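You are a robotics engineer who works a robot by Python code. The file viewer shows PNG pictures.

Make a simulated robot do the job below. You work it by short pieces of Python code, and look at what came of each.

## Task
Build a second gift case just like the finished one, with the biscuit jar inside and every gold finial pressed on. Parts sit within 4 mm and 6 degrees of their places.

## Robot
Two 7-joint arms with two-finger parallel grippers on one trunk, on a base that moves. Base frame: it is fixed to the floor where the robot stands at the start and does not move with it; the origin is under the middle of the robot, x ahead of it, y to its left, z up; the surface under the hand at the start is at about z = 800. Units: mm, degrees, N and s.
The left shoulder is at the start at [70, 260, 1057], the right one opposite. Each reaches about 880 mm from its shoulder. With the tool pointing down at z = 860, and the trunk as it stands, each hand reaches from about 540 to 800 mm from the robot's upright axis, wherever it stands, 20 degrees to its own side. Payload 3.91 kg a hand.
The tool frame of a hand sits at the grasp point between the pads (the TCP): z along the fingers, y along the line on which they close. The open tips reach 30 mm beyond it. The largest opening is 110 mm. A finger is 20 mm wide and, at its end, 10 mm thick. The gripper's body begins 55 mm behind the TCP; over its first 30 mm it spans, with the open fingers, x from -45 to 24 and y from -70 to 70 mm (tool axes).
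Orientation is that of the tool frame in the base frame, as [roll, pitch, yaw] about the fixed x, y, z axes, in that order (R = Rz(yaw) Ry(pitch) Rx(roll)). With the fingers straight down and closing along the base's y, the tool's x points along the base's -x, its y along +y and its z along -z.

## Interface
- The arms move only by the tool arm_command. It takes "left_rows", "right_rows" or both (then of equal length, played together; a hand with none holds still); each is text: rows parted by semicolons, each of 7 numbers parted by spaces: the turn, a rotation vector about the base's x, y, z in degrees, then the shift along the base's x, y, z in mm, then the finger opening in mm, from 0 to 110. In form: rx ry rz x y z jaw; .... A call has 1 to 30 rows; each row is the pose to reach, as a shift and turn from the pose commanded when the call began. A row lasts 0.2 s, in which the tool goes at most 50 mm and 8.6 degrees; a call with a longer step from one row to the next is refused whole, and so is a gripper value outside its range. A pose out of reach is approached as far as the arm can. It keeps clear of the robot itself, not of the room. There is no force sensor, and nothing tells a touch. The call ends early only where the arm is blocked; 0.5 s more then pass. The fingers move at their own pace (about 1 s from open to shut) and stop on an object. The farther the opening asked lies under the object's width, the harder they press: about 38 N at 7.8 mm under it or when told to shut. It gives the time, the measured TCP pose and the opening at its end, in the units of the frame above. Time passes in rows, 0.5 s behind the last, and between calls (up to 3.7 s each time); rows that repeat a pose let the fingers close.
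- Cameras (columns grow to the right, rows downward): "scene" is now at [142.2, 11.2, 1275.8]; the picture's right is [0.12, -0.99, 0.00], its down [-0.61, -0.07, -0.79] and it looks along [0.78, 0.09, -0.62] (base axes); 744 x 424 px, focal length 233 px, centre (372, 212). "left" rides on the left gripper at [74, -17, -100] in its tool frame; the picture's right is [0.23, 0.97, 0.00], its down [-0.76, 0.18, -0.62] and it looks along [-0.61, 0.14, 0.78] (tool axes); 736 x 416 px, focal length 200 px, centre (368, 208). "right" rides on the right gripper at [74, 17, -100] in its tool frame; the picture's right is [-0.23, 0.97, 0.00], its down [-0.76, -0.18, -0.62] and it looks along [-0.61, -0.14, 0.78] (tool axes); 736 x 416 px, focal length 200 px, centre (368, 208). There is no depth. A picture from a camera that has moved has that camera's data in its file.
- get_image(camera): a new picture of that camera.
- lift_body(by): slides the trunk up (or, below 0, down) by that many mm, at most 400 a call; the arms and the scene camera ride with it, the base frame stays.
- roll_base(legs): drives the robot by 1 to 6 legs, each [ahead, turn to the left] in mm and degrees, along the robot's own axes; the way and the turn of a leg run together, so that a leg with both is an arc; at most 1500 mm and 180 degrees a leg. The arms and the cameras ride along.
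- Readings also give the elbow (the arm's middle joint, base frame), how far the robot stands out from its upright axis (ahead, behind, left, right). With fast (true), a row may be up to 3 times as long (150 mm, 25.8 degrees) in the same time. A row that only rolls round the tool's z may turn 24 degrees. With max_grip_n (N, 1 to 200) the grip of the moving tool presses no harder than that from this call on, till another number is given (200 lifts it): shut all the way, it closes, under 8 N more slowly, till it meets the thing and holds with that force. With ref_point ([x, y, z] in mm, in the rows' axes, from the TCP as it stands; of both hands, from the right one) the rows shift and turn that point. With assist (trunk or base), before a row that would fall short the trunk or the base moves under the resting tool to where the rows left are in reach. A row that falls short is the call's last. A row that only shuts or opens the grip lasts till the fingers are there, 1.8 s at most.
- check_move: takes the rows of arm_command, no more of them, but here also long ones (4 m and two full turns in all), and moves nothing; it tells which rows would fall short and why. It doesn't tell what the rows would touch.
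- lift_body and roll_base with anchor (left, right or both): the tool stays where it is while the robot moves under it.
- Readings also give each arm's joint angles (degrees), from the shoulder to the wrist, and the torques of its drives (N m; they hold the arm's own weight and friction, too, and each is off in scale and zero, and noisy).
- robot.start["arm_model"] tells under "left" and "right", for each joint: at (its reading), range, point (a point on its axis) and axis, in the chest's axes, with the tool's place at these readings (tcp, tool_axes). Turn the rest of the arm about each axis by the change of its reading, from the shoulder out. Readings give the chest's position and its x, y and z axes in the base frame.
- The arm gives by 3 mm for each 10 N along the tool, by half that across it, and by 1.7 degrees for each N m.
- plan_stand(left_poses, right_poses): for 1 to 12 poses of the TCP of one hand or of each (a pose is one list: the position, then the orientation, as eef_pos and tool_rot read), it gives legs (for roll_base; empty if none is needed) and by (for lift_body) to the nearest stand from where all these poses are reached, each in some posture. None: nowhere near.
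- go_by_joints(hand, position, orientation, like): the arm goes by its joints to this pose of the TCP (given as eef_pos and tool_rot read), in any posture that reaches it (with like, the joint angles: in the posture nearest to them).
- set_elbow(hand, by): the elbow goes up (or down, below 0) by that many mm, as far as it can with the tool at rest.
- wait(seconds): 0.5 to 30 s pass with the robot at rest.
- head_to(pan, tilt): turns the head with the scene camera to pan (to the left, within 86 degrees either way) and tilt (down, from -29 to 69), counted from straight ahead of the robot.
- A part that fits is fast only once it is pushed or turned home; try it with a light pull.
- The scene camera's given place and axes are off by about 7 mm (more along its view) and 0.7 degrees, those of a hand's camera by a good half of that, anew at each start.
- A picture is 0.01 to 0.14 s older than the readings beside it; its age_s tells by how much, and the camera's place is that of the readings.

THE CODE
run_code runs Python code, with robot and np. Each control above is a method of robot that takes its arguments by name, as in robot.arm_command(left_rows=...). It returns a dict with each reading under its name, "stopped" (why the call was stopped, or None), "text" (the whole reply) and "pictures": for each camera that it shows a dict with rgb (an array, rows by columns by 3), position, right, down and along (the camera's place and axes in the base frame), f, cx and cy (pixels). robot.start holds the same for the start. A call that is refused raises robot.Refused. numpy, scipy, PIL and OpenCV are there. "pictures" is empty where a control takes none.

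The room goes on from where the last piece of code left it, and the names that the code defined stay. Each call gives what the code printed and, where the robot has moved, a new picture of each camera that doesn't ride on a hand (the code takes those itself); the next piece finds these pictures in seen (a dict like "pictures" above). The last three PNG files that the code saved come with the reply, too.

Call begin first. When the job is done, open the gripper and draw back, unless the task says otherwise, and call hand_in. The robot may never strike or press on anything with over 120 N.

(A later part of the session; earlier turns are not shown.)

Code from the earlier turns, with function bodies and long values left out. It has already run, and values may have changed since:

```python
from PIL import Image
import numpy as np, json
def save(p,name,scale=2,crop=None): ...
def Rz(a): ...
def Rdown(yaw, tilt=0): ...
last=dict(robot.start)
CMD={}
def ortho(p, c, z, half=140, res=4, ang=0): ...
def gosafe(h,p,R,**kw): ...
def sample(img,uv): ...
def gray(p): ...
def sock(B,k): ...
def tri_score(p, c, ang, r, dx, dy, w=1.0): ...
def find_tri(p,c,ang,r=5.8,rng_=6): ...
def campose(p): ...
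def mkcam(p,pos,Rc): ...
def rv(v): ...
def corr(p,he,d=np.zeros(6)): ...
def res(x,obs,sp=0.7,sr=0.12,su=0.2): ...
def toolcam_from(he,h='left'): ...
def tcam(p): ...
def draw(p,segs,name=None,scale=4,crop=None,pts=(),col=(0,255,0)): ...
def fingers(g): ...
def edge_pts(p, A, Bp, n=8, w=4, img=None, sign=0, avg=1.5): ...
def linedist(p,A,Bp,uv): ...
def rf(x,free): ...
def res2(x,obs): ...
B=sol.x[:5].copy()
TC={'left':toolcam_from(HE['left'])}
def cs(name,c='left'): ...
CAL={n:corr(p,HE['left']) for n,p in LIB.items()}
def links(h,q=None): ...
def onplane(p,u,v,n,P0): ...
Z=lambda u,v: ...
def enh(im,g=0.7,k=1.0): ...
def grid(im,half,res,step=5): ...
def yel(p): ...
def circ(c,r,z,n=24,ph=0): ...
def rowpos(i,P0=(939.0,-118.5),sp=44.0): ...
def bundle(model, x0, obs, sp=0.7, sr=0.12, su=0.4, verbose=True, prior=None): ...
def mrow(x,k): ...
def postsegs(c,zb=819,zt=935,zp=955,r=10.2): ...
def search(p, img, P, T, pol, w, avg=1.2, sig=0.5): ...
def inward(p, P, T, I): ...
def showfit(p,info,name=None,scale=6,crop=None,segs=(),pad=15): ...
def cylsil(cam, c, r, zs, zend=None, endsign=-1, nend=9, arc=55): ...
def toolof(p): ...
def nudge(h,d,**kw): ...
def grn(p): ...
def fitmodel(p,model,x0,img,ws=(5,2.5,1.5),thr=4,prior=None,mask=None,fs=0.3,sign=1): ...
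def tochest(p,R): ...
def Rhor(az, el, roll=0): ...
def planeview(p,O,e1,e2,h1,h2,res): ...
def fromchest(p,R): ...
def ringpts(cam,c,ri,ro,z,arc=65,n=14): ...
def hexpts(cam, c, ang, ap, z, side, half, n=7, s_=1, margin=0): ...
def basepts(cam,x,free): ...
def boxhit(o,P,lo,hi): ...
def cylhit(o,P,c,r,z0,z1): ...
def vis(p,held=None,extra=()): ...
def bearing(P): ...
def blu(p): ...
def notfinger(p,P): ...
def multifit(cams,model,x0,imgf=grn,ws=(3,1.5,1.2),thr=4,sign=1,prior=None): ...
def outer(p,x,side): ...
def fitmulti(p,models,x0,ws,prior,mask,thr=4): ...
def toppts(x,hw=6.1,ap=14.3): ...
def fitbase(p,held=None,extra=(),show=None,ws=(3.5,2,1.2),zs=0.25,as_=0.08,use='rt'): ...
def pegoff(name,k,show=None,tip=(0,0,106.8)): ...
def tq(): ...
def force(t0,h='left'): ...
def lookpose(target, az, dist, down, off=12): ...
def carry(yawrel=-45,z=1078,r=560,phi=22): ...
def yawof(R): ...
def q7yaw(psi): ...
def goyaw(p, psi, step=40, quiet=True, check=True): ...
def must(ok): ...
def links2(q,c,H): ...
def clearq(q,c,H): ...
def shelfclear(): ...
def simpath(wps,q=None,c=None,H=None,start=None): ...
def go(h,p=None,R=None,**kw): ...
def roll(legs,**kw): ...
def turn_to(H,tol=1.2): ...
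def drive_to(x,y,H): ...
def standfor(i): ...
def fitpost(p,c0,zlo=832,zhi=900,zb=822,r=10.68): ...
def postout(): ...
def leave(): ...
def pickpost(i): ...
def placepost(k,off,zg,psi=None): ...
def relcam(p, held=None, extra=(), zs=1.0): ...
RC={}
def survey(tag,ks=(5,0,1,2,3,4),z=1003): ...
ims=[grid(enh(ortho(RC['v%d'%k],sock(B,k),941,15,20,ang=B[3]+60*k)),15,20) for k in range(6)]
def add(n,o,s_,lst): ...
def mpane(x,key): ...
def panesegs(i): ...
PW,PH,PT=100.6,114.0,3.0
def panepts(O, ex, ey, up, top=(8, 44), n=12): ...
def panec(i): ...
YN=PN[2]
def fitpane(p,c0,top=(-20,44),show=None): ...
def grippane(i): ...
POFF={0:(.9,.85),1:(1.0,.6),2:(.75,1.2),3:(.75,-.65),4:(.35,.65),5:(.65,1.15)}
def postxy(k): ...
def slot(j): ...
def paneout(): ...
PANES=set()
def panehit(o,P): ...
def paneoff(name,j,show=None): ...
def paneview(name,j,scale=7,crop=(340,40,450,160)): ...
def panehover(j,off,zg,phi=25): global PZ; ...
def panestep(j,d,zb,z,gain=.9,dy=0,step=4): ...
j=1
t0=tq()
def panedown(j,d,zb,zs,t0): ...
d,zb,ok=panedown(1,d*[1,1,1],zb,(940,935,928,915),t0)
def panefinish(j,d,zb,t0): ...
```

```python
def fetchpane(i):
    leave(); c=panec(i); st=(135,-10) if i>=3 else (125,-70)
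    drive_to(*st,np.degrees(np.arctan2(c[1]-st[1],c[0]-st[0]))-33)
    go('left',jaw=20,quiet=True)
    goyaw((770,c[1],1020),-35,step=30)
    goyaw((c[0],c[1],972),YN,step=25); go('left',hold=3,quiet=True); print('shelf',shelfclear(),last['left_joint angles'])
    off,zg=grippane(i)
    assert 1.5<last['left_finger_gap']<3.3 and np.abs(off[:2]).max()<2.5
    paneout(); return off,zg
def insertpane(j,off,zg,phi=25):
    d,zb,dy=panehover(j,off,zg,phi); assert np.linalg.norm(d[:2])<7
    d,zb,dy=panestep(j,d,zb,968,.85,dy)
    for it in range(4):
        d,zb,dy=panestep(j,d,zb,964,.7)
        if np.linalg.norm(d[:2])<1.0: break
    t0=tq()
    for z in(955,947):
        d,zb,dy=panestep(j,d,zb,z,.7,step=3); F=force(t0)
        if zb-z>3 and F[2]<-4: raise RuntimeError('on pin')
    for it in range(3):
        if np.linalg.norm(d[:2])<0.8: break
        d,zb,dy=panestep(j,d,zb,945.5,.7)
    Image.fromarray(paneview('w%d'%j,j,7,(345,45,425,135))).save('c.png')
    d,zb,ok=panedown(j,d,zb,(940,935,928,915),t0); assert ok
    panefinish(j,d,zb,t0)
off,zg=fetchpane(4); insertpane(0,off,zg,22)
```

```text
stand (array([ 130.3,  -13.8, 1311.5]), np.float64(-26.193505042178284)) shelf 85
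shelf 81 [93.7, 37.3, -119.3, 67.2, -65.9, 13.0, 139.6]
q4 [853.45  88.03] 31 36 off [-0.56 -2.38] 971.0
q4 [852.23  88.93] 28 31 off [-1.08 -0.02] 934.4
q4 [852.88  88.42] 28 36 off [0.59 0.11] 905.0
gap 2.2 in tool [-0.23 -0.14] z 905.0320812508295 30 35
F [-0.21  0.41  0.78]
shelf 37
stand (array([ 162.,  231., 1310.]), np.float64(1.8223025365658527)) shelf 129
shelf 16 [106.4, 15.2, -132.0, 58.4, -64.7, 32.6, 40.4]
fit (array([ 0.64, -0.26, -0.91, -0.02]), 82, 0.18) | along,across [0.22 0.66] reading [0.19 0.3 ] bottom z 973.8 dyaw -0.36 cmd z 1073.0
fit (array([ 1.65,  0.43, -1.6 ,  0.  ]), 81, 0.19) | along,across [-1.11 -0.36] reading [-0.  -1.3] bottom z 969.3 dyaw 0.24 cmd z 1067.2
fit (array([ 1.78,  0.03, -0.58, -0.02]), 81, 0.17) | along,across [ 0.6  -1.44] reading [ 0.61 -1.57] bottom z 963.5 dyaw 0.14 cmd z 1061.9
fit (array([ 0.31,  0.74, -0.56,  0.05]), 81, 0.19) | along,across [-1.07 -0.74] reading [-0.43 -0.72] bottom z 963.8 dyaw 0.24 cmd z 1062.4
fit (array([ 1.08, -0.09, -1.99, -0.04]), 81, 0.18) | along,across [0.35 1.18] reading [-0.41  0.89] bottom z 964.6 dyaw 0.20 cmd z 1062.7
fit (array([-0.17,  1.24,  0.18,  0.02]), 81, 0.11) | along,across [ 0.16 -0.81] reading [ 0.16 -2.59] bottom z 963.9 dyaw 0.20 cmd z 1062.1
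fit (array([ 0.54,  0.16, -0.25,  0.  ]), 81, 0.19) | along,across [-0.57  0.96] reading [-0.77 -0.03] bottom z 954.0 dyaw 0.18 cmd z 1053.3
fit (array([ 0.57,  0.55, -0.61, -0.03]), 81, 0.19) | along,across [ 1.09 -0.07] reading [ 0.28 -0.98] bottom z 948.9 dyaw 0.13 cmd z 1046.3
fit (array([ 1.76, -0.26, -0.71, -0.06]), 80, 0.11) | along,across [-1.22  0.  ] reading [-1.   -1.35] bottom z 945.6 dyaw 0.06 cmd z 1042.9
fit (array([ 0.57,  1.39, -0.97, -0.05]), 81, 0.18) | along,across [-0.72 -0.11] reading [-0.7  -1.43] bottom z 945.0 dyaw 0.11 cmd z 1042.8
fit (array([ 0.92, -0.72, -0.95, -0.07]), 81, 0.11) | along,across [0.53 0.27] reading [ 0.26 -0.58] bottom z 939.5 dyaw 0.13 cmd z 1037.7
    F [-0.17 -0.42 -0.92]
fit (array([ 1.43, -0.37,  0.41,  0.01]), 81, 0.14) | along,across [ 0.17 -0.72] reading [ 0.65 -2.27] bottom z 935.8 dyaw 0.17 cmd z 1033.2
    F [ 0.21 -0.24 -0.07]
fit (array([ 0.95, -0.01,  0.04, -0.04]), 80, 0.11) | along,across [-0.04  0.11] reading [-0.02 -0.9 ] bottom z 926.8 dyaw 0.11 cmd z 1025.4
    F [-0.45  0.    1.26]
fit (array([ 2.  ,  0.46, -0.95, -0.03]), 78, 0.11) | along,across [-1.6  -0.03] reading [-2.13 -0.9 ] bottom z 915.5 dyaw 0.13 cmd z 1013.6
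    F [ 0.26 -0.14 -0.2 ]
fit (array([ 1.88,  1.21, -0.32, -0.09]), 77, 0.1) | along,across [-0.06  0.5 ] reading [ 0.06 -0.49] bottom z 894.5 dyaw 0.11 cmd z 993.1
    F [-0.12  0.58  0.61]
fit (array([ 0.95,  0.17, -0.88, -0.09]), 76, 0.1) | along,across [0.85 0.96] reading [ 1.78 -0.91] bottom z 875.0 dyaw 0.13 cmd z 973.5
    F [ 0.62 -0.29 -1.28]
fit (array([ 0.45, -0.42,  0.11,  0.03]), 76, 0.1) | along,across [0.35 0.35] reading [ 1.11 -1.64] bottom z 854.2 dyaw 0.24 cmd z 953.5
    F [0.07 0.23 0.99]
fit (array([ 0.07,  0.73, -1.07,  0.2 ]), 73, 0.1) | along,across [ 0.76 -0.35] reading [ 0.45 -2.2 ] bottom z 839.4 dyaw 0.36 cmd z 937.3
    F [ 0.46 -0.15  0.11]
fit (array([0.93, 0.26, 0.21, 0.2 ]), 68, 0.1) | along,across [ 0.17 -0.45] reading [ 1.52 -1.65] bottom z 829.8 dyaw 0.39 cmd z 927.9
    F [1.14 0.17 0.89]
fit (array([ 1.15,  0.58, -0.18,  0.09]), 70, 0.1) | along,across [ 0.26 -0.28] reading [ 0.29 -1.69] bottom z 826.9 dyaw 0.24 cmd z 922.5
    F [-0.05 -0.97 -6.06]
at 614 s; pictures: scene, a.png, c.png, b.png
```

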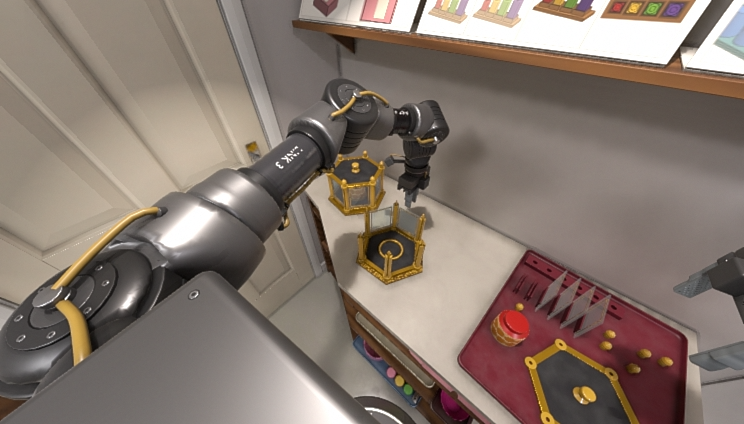

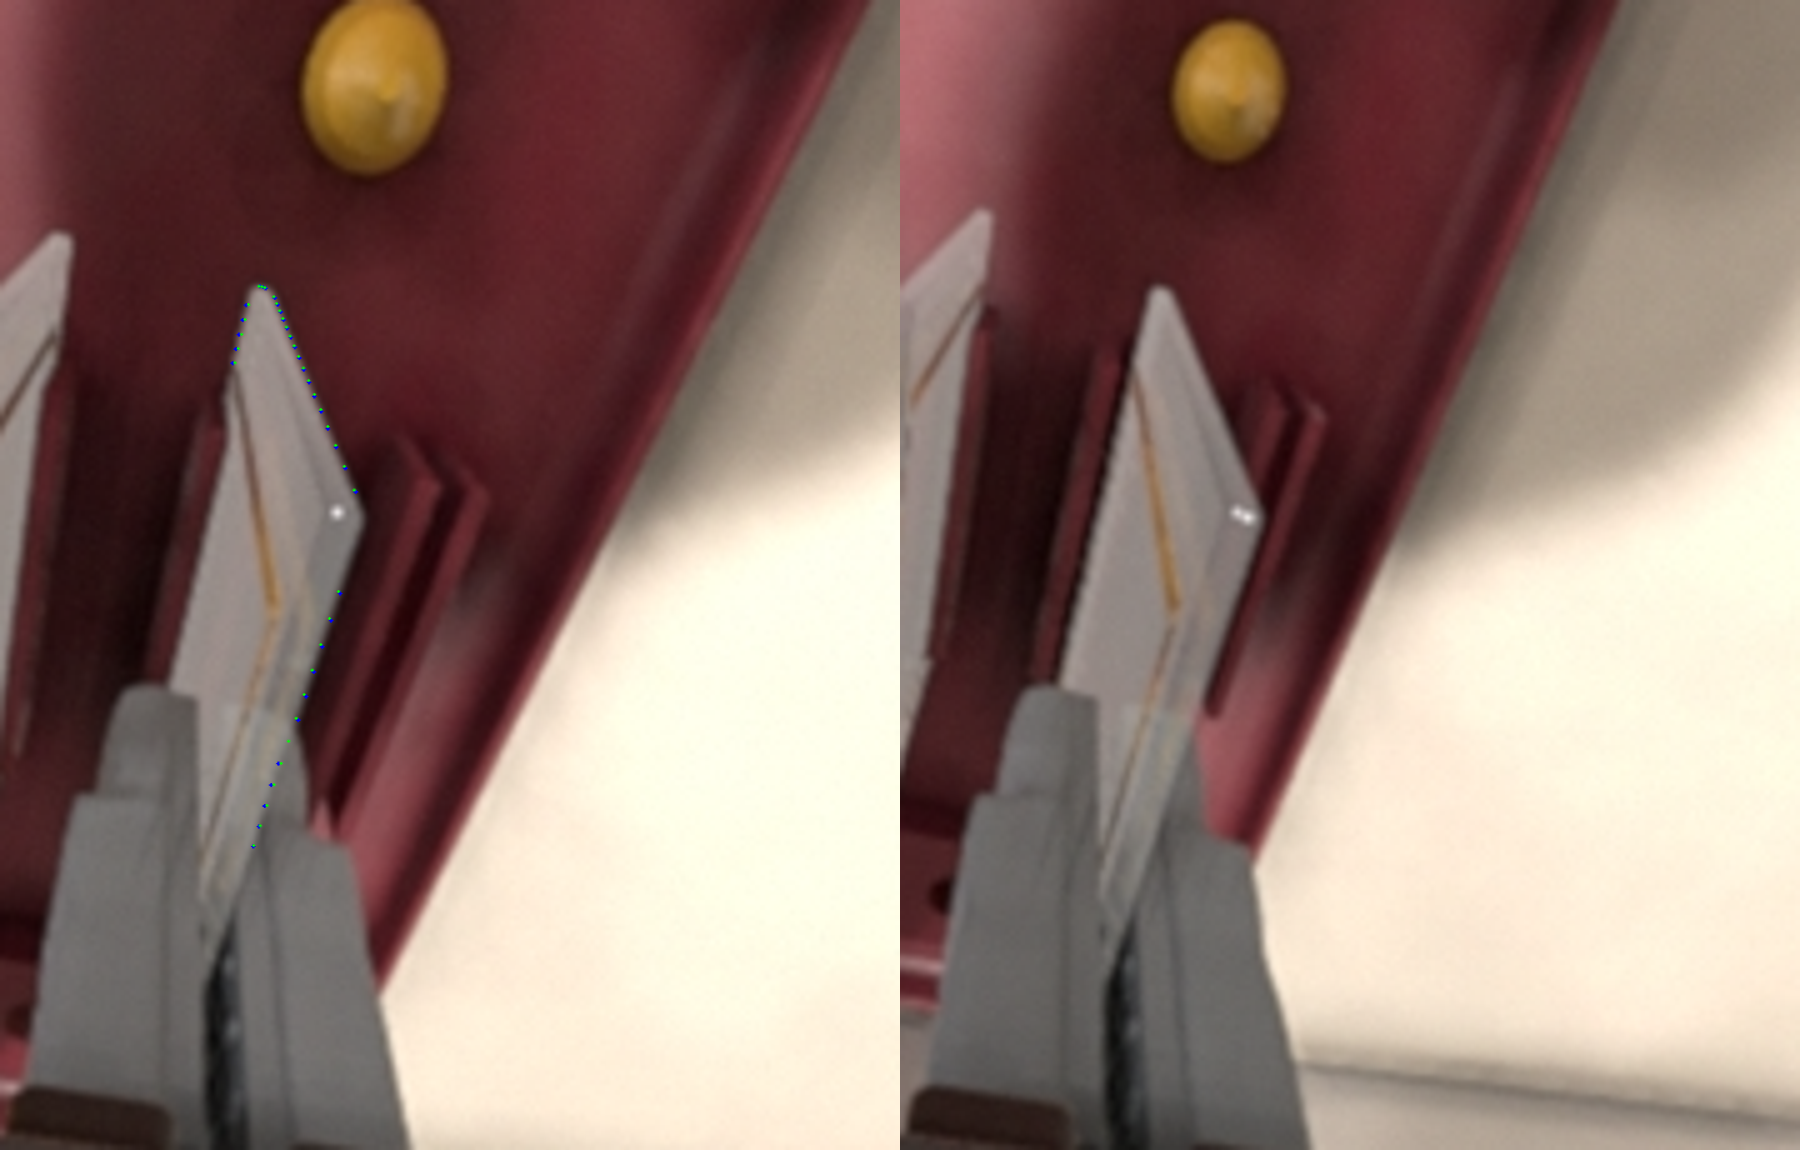

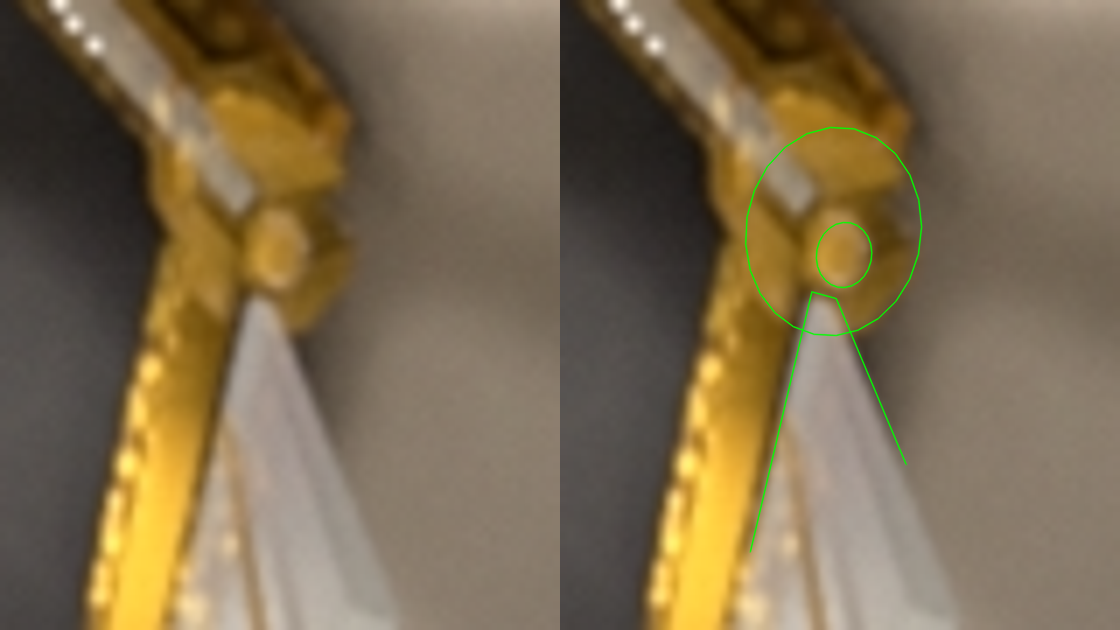

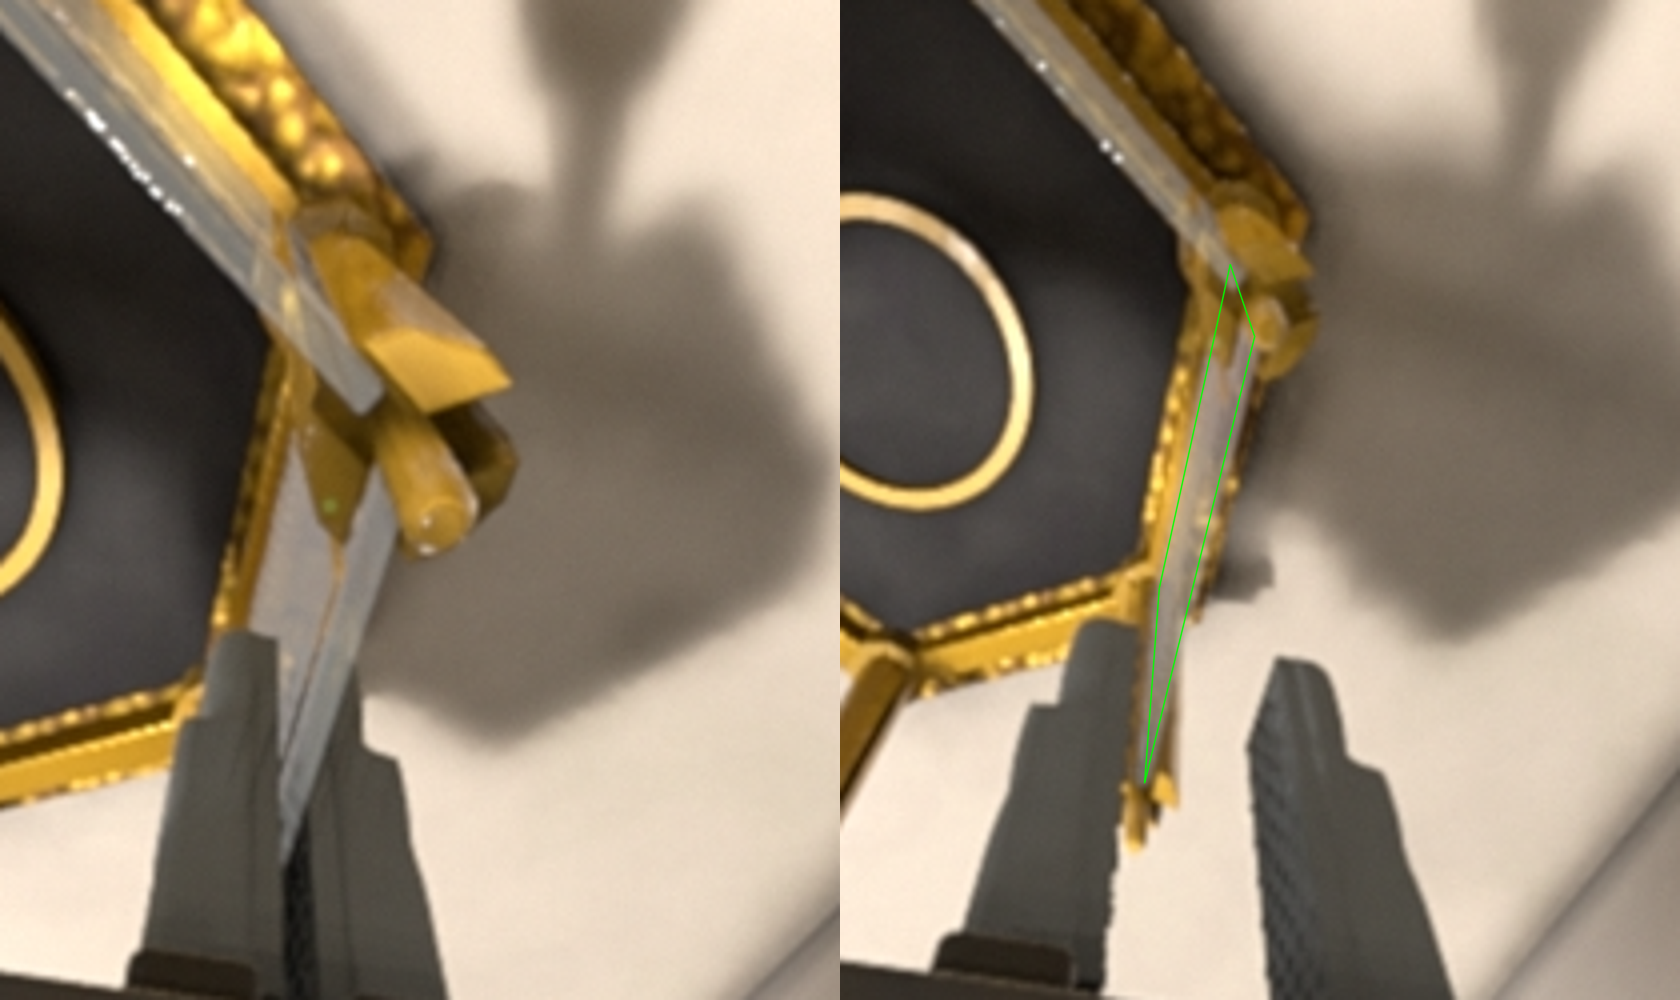

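```python
POFF={k:(v[0]-.35,v[1]) for k,v in POFF.items()}
import io,contextlib,os
def brief(f,*a,keep=9,**k):
    buf=io.StringIO()
    try:
        with contextlib.redirect_stdout(buf): r=f(*a,**k)
    except BaseException:
        print(buf.getvalue()); raise
    L=buf.getvalue().splitlines(); print('\n'.join(L[-keep:])); return r
def merge(names,h=520):
    ims=[Image.open(n).convert('RGB') for n in names]; ims=[np.array(i.resize((int(i.width*h/i.height),h),Image.LANCZOS)) for i in ims]
    for n in names: os.remove(n)
    Image.fromarray(np.hstack(ims)).save('m.png')
off,zg=brief(fetchpane,3,keep=4); brief(insertpane,2,off,zg,22,keep=6); merge(['a.png','b.png']); os.remove('c.png')
```

```text
q3 [848.38  54.64] 31 36 off [-0.04  0.17] 905.7
gap 1.8 in tool [ 0.33 -0.16] z 906.2634980387767 24 35
F [-0.44 -0.37  1.77]
shelf 33
fit (array([-0.38,  1.34, -0.29,  0.04]), 72, 0.1) | along,across [0.07 0.4 ] reading [-0.66  0.39] bottom z 838.5 dyaw 0.20 cmd z 938.4
    F [-1.36 -0.04  2.34]
fit (array([-0.7 ,  0.53,  1.1 ,  0.16]), 72, 0.11) | along,across [-0.61  0.42] reading [-0.39 -0.19] bottom z 830.0 dyaw 0.24 cmd z 929.8
    F [-0.64  0.22 -1.33]
fit (array([-0.33,  0.8 , -0.23,  0.08]), 72, 0.1) | along,across [-0.43  0.54] reading [-0.17  0.25] bottom z 827.2 dyaw 0.17 cmd z 924.3
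    F [-2.66 -1.16 -6.04]
at 681 s; pictures: scene, m.png
```

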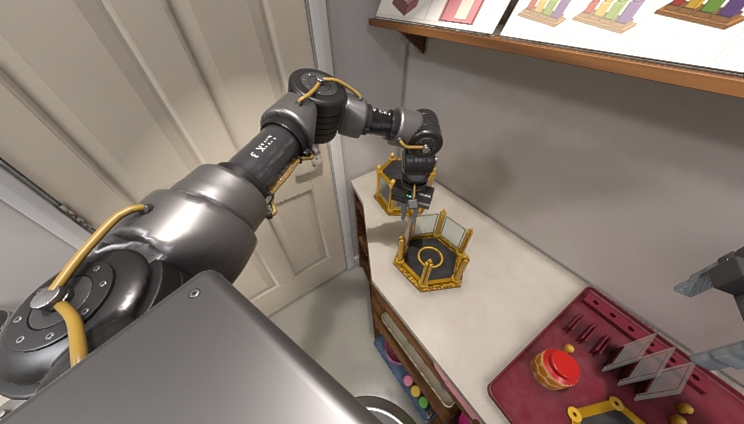

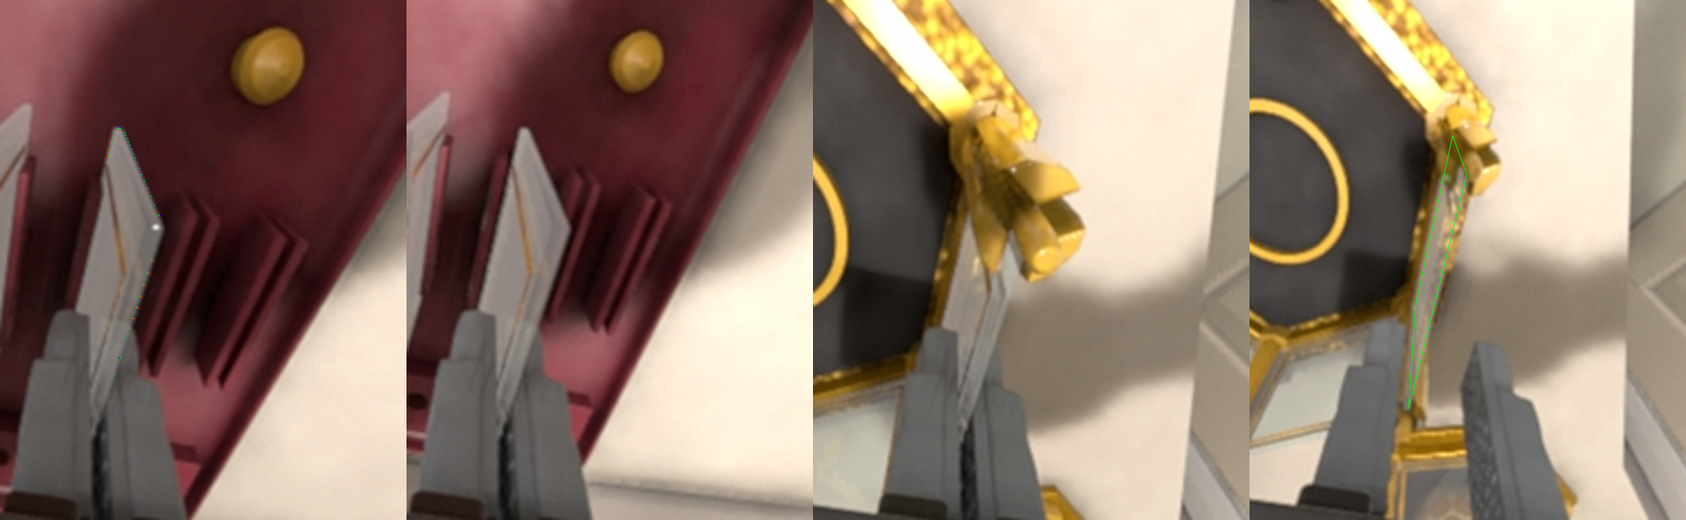

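```python
off,zg=brief(fetchpane,2,keep=4); brief(insertpane,3,off,zg,25,keep=6); merge(['a.png','b.png']); os.remove('c.png')
```

```text
q2 [842.26  20.81] 30 36 off [-0.87 -0.43] 905.6
gap 2.0 in tool [ 0.63 -0.16] z 905.9700362268545 34 36
F [0.87 1.33 1.66]
shelf 38
fit (array([-0.79, -0.44, -0.99,  0.08]), 73, 0.1) | along,across [-0.13 -0.91] reading [-0.35 -0.01] bottom z 839.0 dyaw -0.02 cmd z 938.4
    F [-0.63  0.1  -0.05]
fit (array([-0.53, -0.42,  0.52,  0.08]), 73, 0.16) | along,across [ 0.57 -0.65] reading [1.58 0.88] bottom z 828.7 dyaw -0.04 cmd z 929.3
    F [-0.53  0.31  1.59]
fit (array([ 0.  ,  0.24, -1.43,  0.14]), 73, 0.14) | along,across [ 0.44 -0.29] reading [1.01 1.41] bottom z 827.1 dyaw 0.04 cmd z 925.1
    F [-0.47 -0.38 -3.98]
at 753 s; pictures: scene, m.png
```

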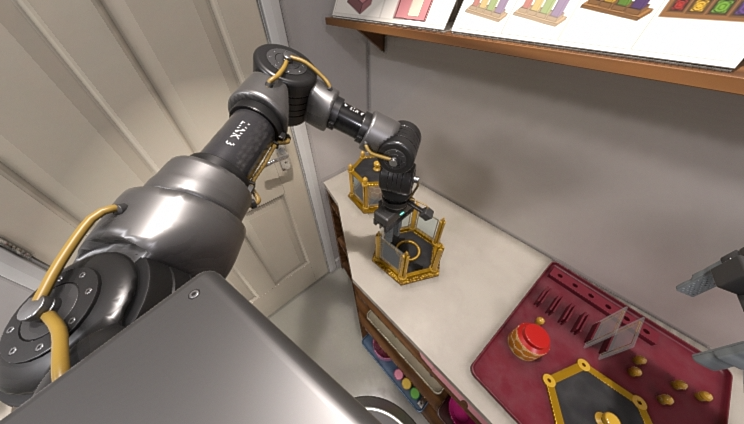

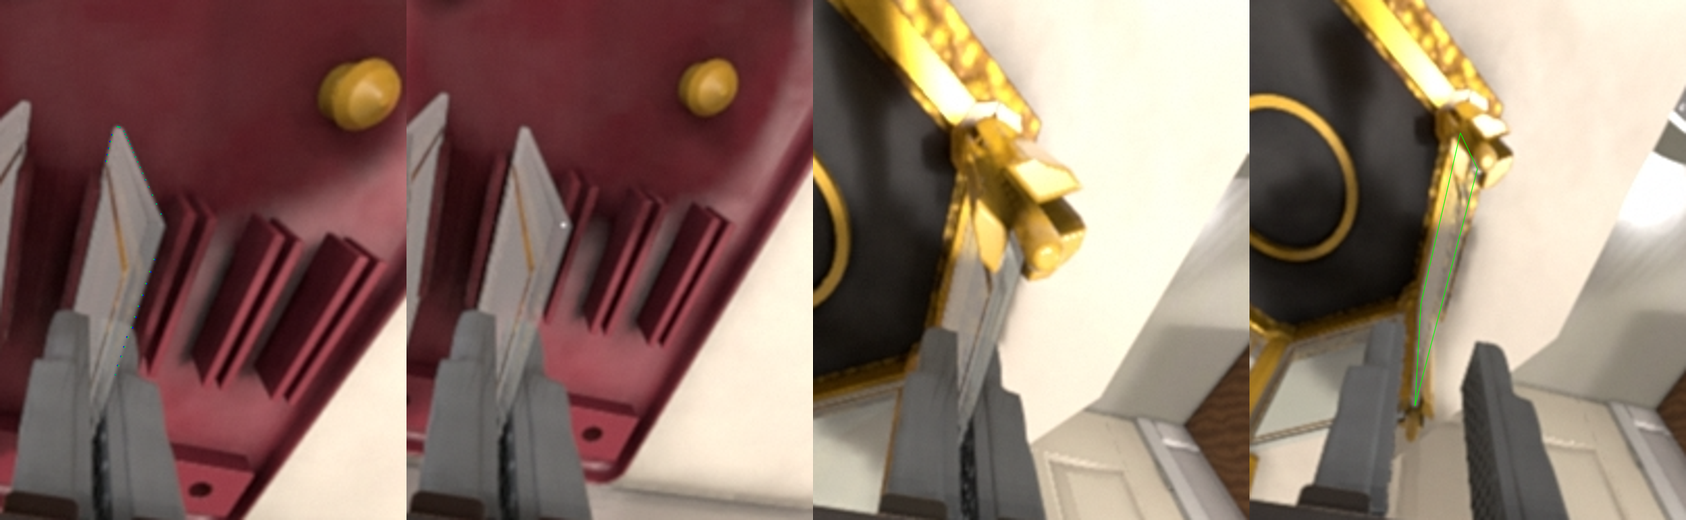

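```python
off,zg=brief(fetchpane,1,keep=4); brief(insertpane,5,off,zg,25,keep=6); merge(['a.png','b.png']); os.remove('c.png')
```

```text
q1 [837.92 -11.31] 34 36 off [ 1.61 -0.6 ] 904.6
gap 2.2 in tool [-0.22 -0.04] z 905.4649223565287 25 35
F [-0.01  0.62 -0.69]
shelf 35
fit (array([ 1.41,  0.02, -0.44,  0.  ]), 72, 0.11) | along,across [0.25 0.33] reading [1.32 0.26] bottom z 837.7 dyaw -0.02 cmd z 937.7
    F [-0.    0.84  2.01]
fit (array([ 0.19, -0.54,  1.09, -0.05]), 71, 0.1) | along,across [-0.06  0.32] reading [1.19 1.2 ] bottom z 829.7 dyaw -0.00 cmd z 930.0
    F [-0.03  0.67  0.94]
fit (array([ 1.35, -1.32, -0.07,  0.01]), 67, 0.1) | along,across [-0.11 -0.52] reading [ 0.18 -1.24] bottom z 825.7 dyaw 0.08 cmd z 924.8
    F [ 0.    0.39 -0.11]
at 824 s; pictures: scene, m.png
```

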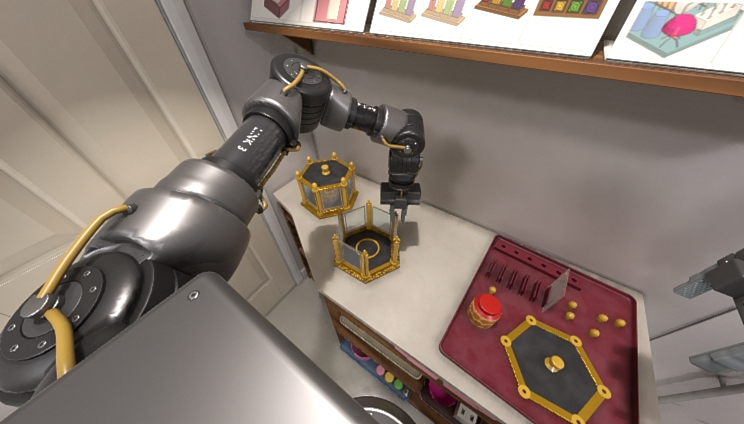

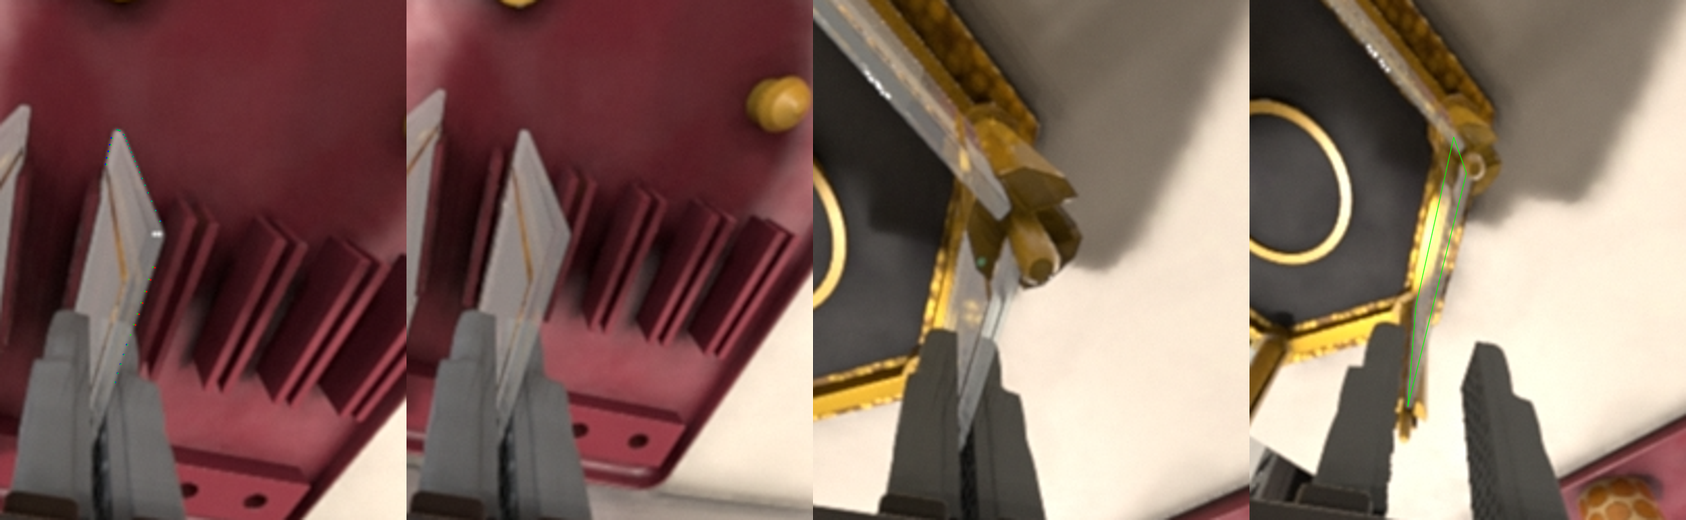

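```python
off,zg=brief(fetchpane,0,keep=4); brief(insertpane,4,off,zg,25,keep=6); merge(['a.png','b.png']); os.remove('c.png')
```

```text
q0 [832.6  -46.65] 34 36 off [-0.53 -0.71] 903.9
gap 2.3 in tool [0.02 0.05] z 906.1457274504919 31 36
F [-0.27 -0.83  1.74]
shelf 36
fit (array([ 0.04, -1.59,  0.55,  0.03]), 69, 0.1) | along,across [-0.11 -0.37] reading [1.14 0.71] bottom z 838.4 dyaw 0.08 cmd z 938.1
    F [-0.72  0.72  3.4 ]
fit (array([-0.24,  0.27,  0.6 ,  0.11]), 71, 0.1) | along,across [ 0.04 -0.42] reading [ 0.3  -0.66] bottom z 830.0 dyaw 0.19 cmd z 929.7
    F [-0.86  0.87  3.48]
fit (array([ 0.95, -1.02,  0.44,  0.23]), 70, 0.1) | along,across [ 0.33 -0.05] reading [ 2.18 -0.16] bottom z 826.0 dyaw 0.22 cmd z 924.2
    F [-1.73  1.55 -0.98]
at 891 s; pictures: scene, m.png
```

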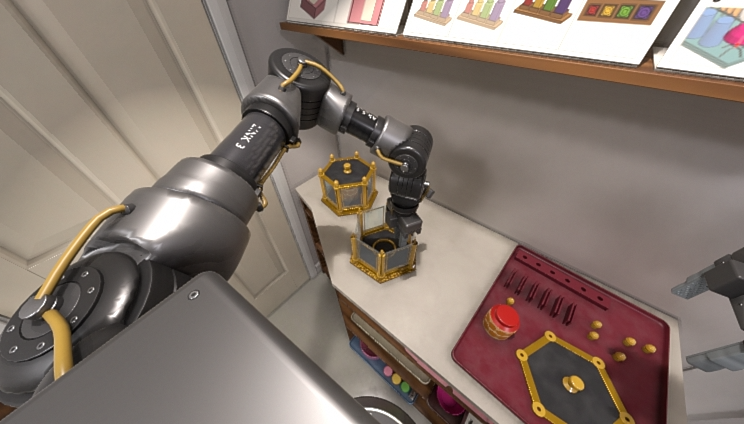

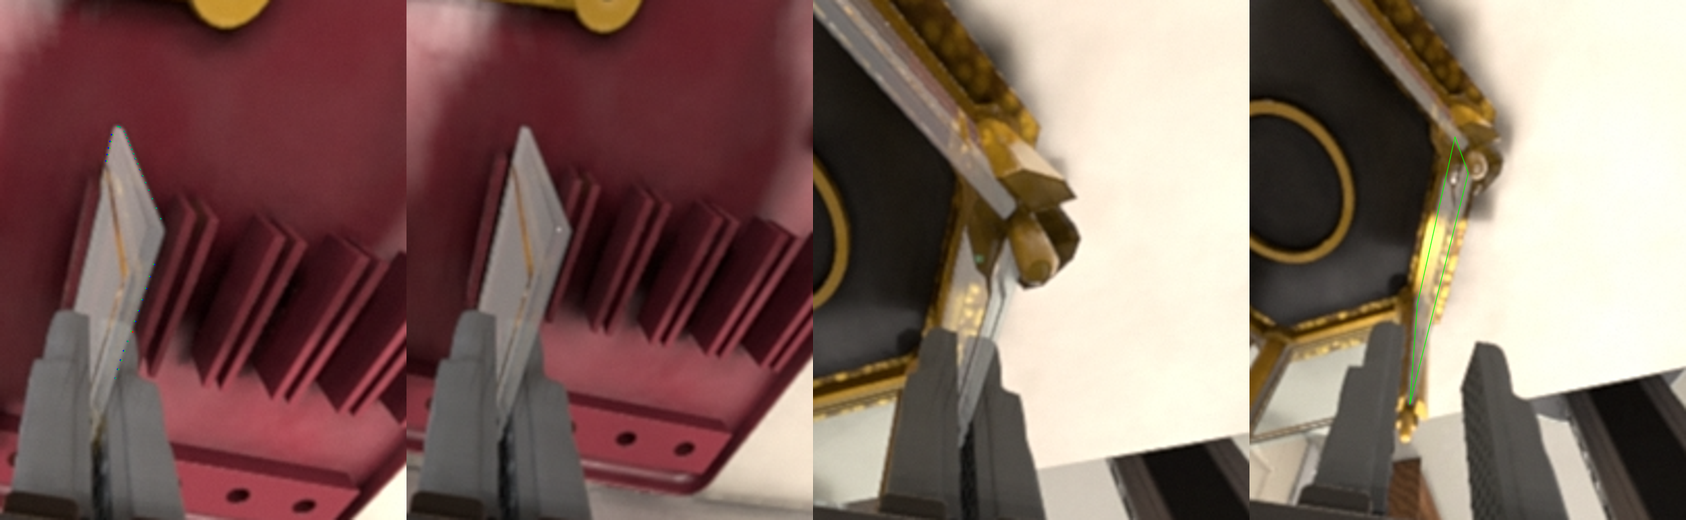

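```python
def survey(tag,ks=(5,0,1,2,3,4),z=1003):
    for k in ks:
        sk=sock(B,k); psi=B[3]+60*k+180-14; R=Rdown(psi)
        P=np.array([sk[0],sk[1],0])-R@[TC['left'][0][0]+8,TC['left'][0][1],0]; P[2]=z
        goyaw(P,psi); go('left',hold=3,quiet=True)
        RC[tag+str(k)]=relcam(cs(tag+str(k)),None,(panehit,)); print(k,RC[tag+str(k)]['fit'],shelfclear())
go('left',p=CMD['left'][0]+[0,0,8],jaw=34,quiet=True)
turn_to(-6)
survey('u',ks=(4,5,0,1,2,3))
ims=[grid(enh(ortho(RC['u%d'%k],sock(B,k),959,15,20,ang=B[3]+60*k)),15,20) for k in range(6)]
Image.fromarray(np.vstack([np.hstack(ims[:3]),np.hstack(ims[3:])])).save('a.png')
```

```text
Traceback (most recent call last):
  File "code84", line 10, in <module>
    survey('u',ks=(4,5,0,1,2,3))
    ~~~~~~^^^^^^^^^^^^^^^^^^^^^^
  File "code84", line 6, in survey
    goyaw(P,psi); go('left',hold=3,quiet=True)
    ~~~~~^^^^^^^
  File "code55", line 20, in goyaw
    if not ok: raise RuntimeError(t)
               ^^^^^^^^^^^^^^^^^^^^^
RuntimeError: left hand would fall short: row 1 (row 1: joint 3, 7 at its end (1 is at the shoulder); short by 12.0 mm and 13.0 degrees; another posture of the arm reaches the last pose; with assist the robot looks for a place from which the rows are in reach)
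at 896 s; pictures: scene
```

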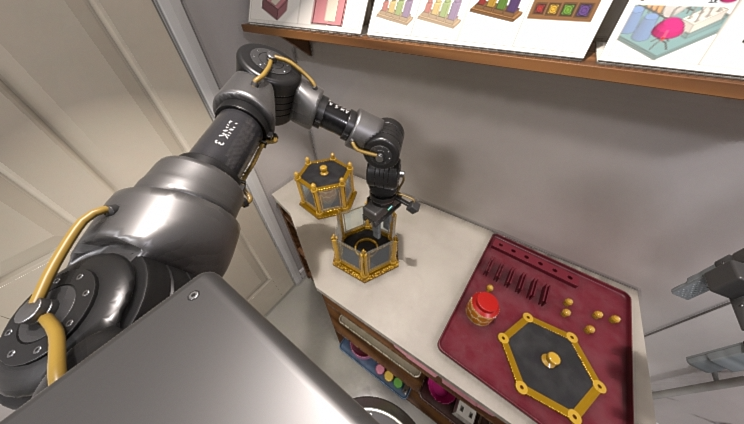

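```python
survey('u',ks=(5,0,1,2,3,4))
ims=[grid(enh(ortho(RC['u%d'%k],sock(B,k),959,15,20,ang=B[3]+60*k)),15,20) for k in range(6)]
Image.fromarray(np.vstack([np.hstack(ims[:3]),np.hstack(ims[3:])])).save('a.png')
```

```text
5 (array([-0.39,  0.54,  0.13, -0.11]), 53, 0.09) 109
0 (array([ 1.91, -0.15,  1.15,  0.05]), 54, 0.1) 95
1 (array([ 0.43, -0.21, -0.47,  0.05]), 56, 0.09) 95
2 (array([ 1.31, -0.23,  0.02, -0.14]), 53, 0.1) 112
3 (array([ 1.33, -1.58, -0.24,  0.11]), 54, 0.09) 126
4 (array([ 0.31, -0.55, -0.77,  0.  ]), 55, 0.09) 124
at 913 s; pictures: scene, a.png
```

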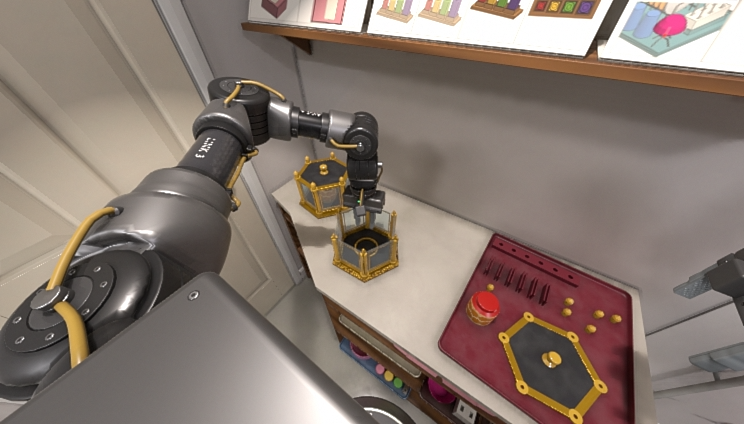

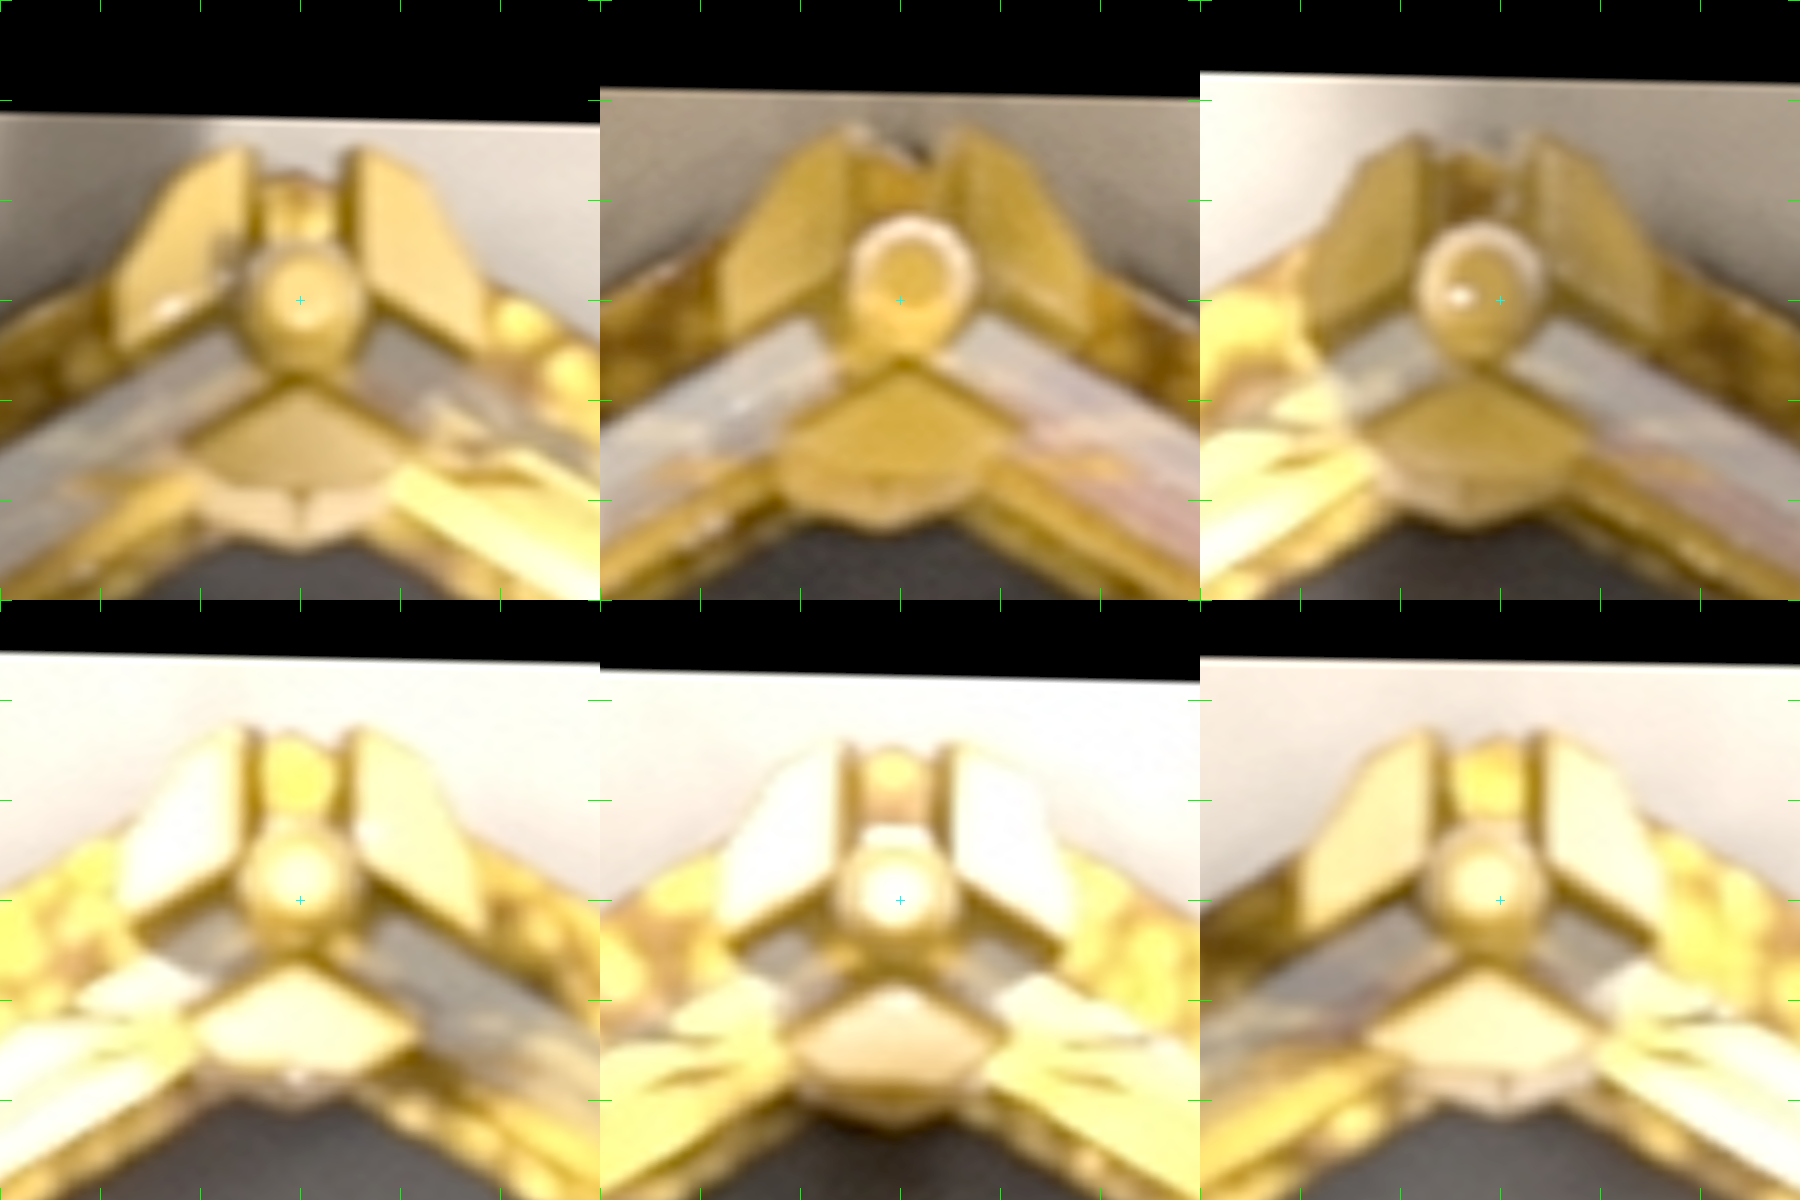

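```python
PINOFF={0:(.3,-.25),1:(1.3,-.6),2:(.85,.9),3:(1.1,-.1),4:(.45,.2),5:(.95,.7)}
go('left',jaw=110,quiet=True); leave()
drive_to(135,20,-24)
for n,P,yaw in[('j0',(680,122,1000),-20),('j1',(680,122,990),-110),('j2',(660,-40,990),-110),('j3',(650,-65,980),-40),('j4',(650,-65,980),-200)]:
    if n=='j2': goyaw((680,100,1000),-110); turn_to(-38)
    goyaw(P,yaw); go('left',hold=3,quiet=True); cs(n); print(n,shelfclear(),end='; ')
save(CAL['j0'],'a.png',4,(150,0,600,260)); save(CAL['j3'],'b.png',4,(150,0,600,260))
```

```text
stand (array([ 133. ,   16.2, 1312.2]), np.float64(-23.283600142383808)) shelf 89
j0 115; j1 113; j2 47; j3 46; j4 49;
at 947 s; pictures: scene, a.png, b.png
```

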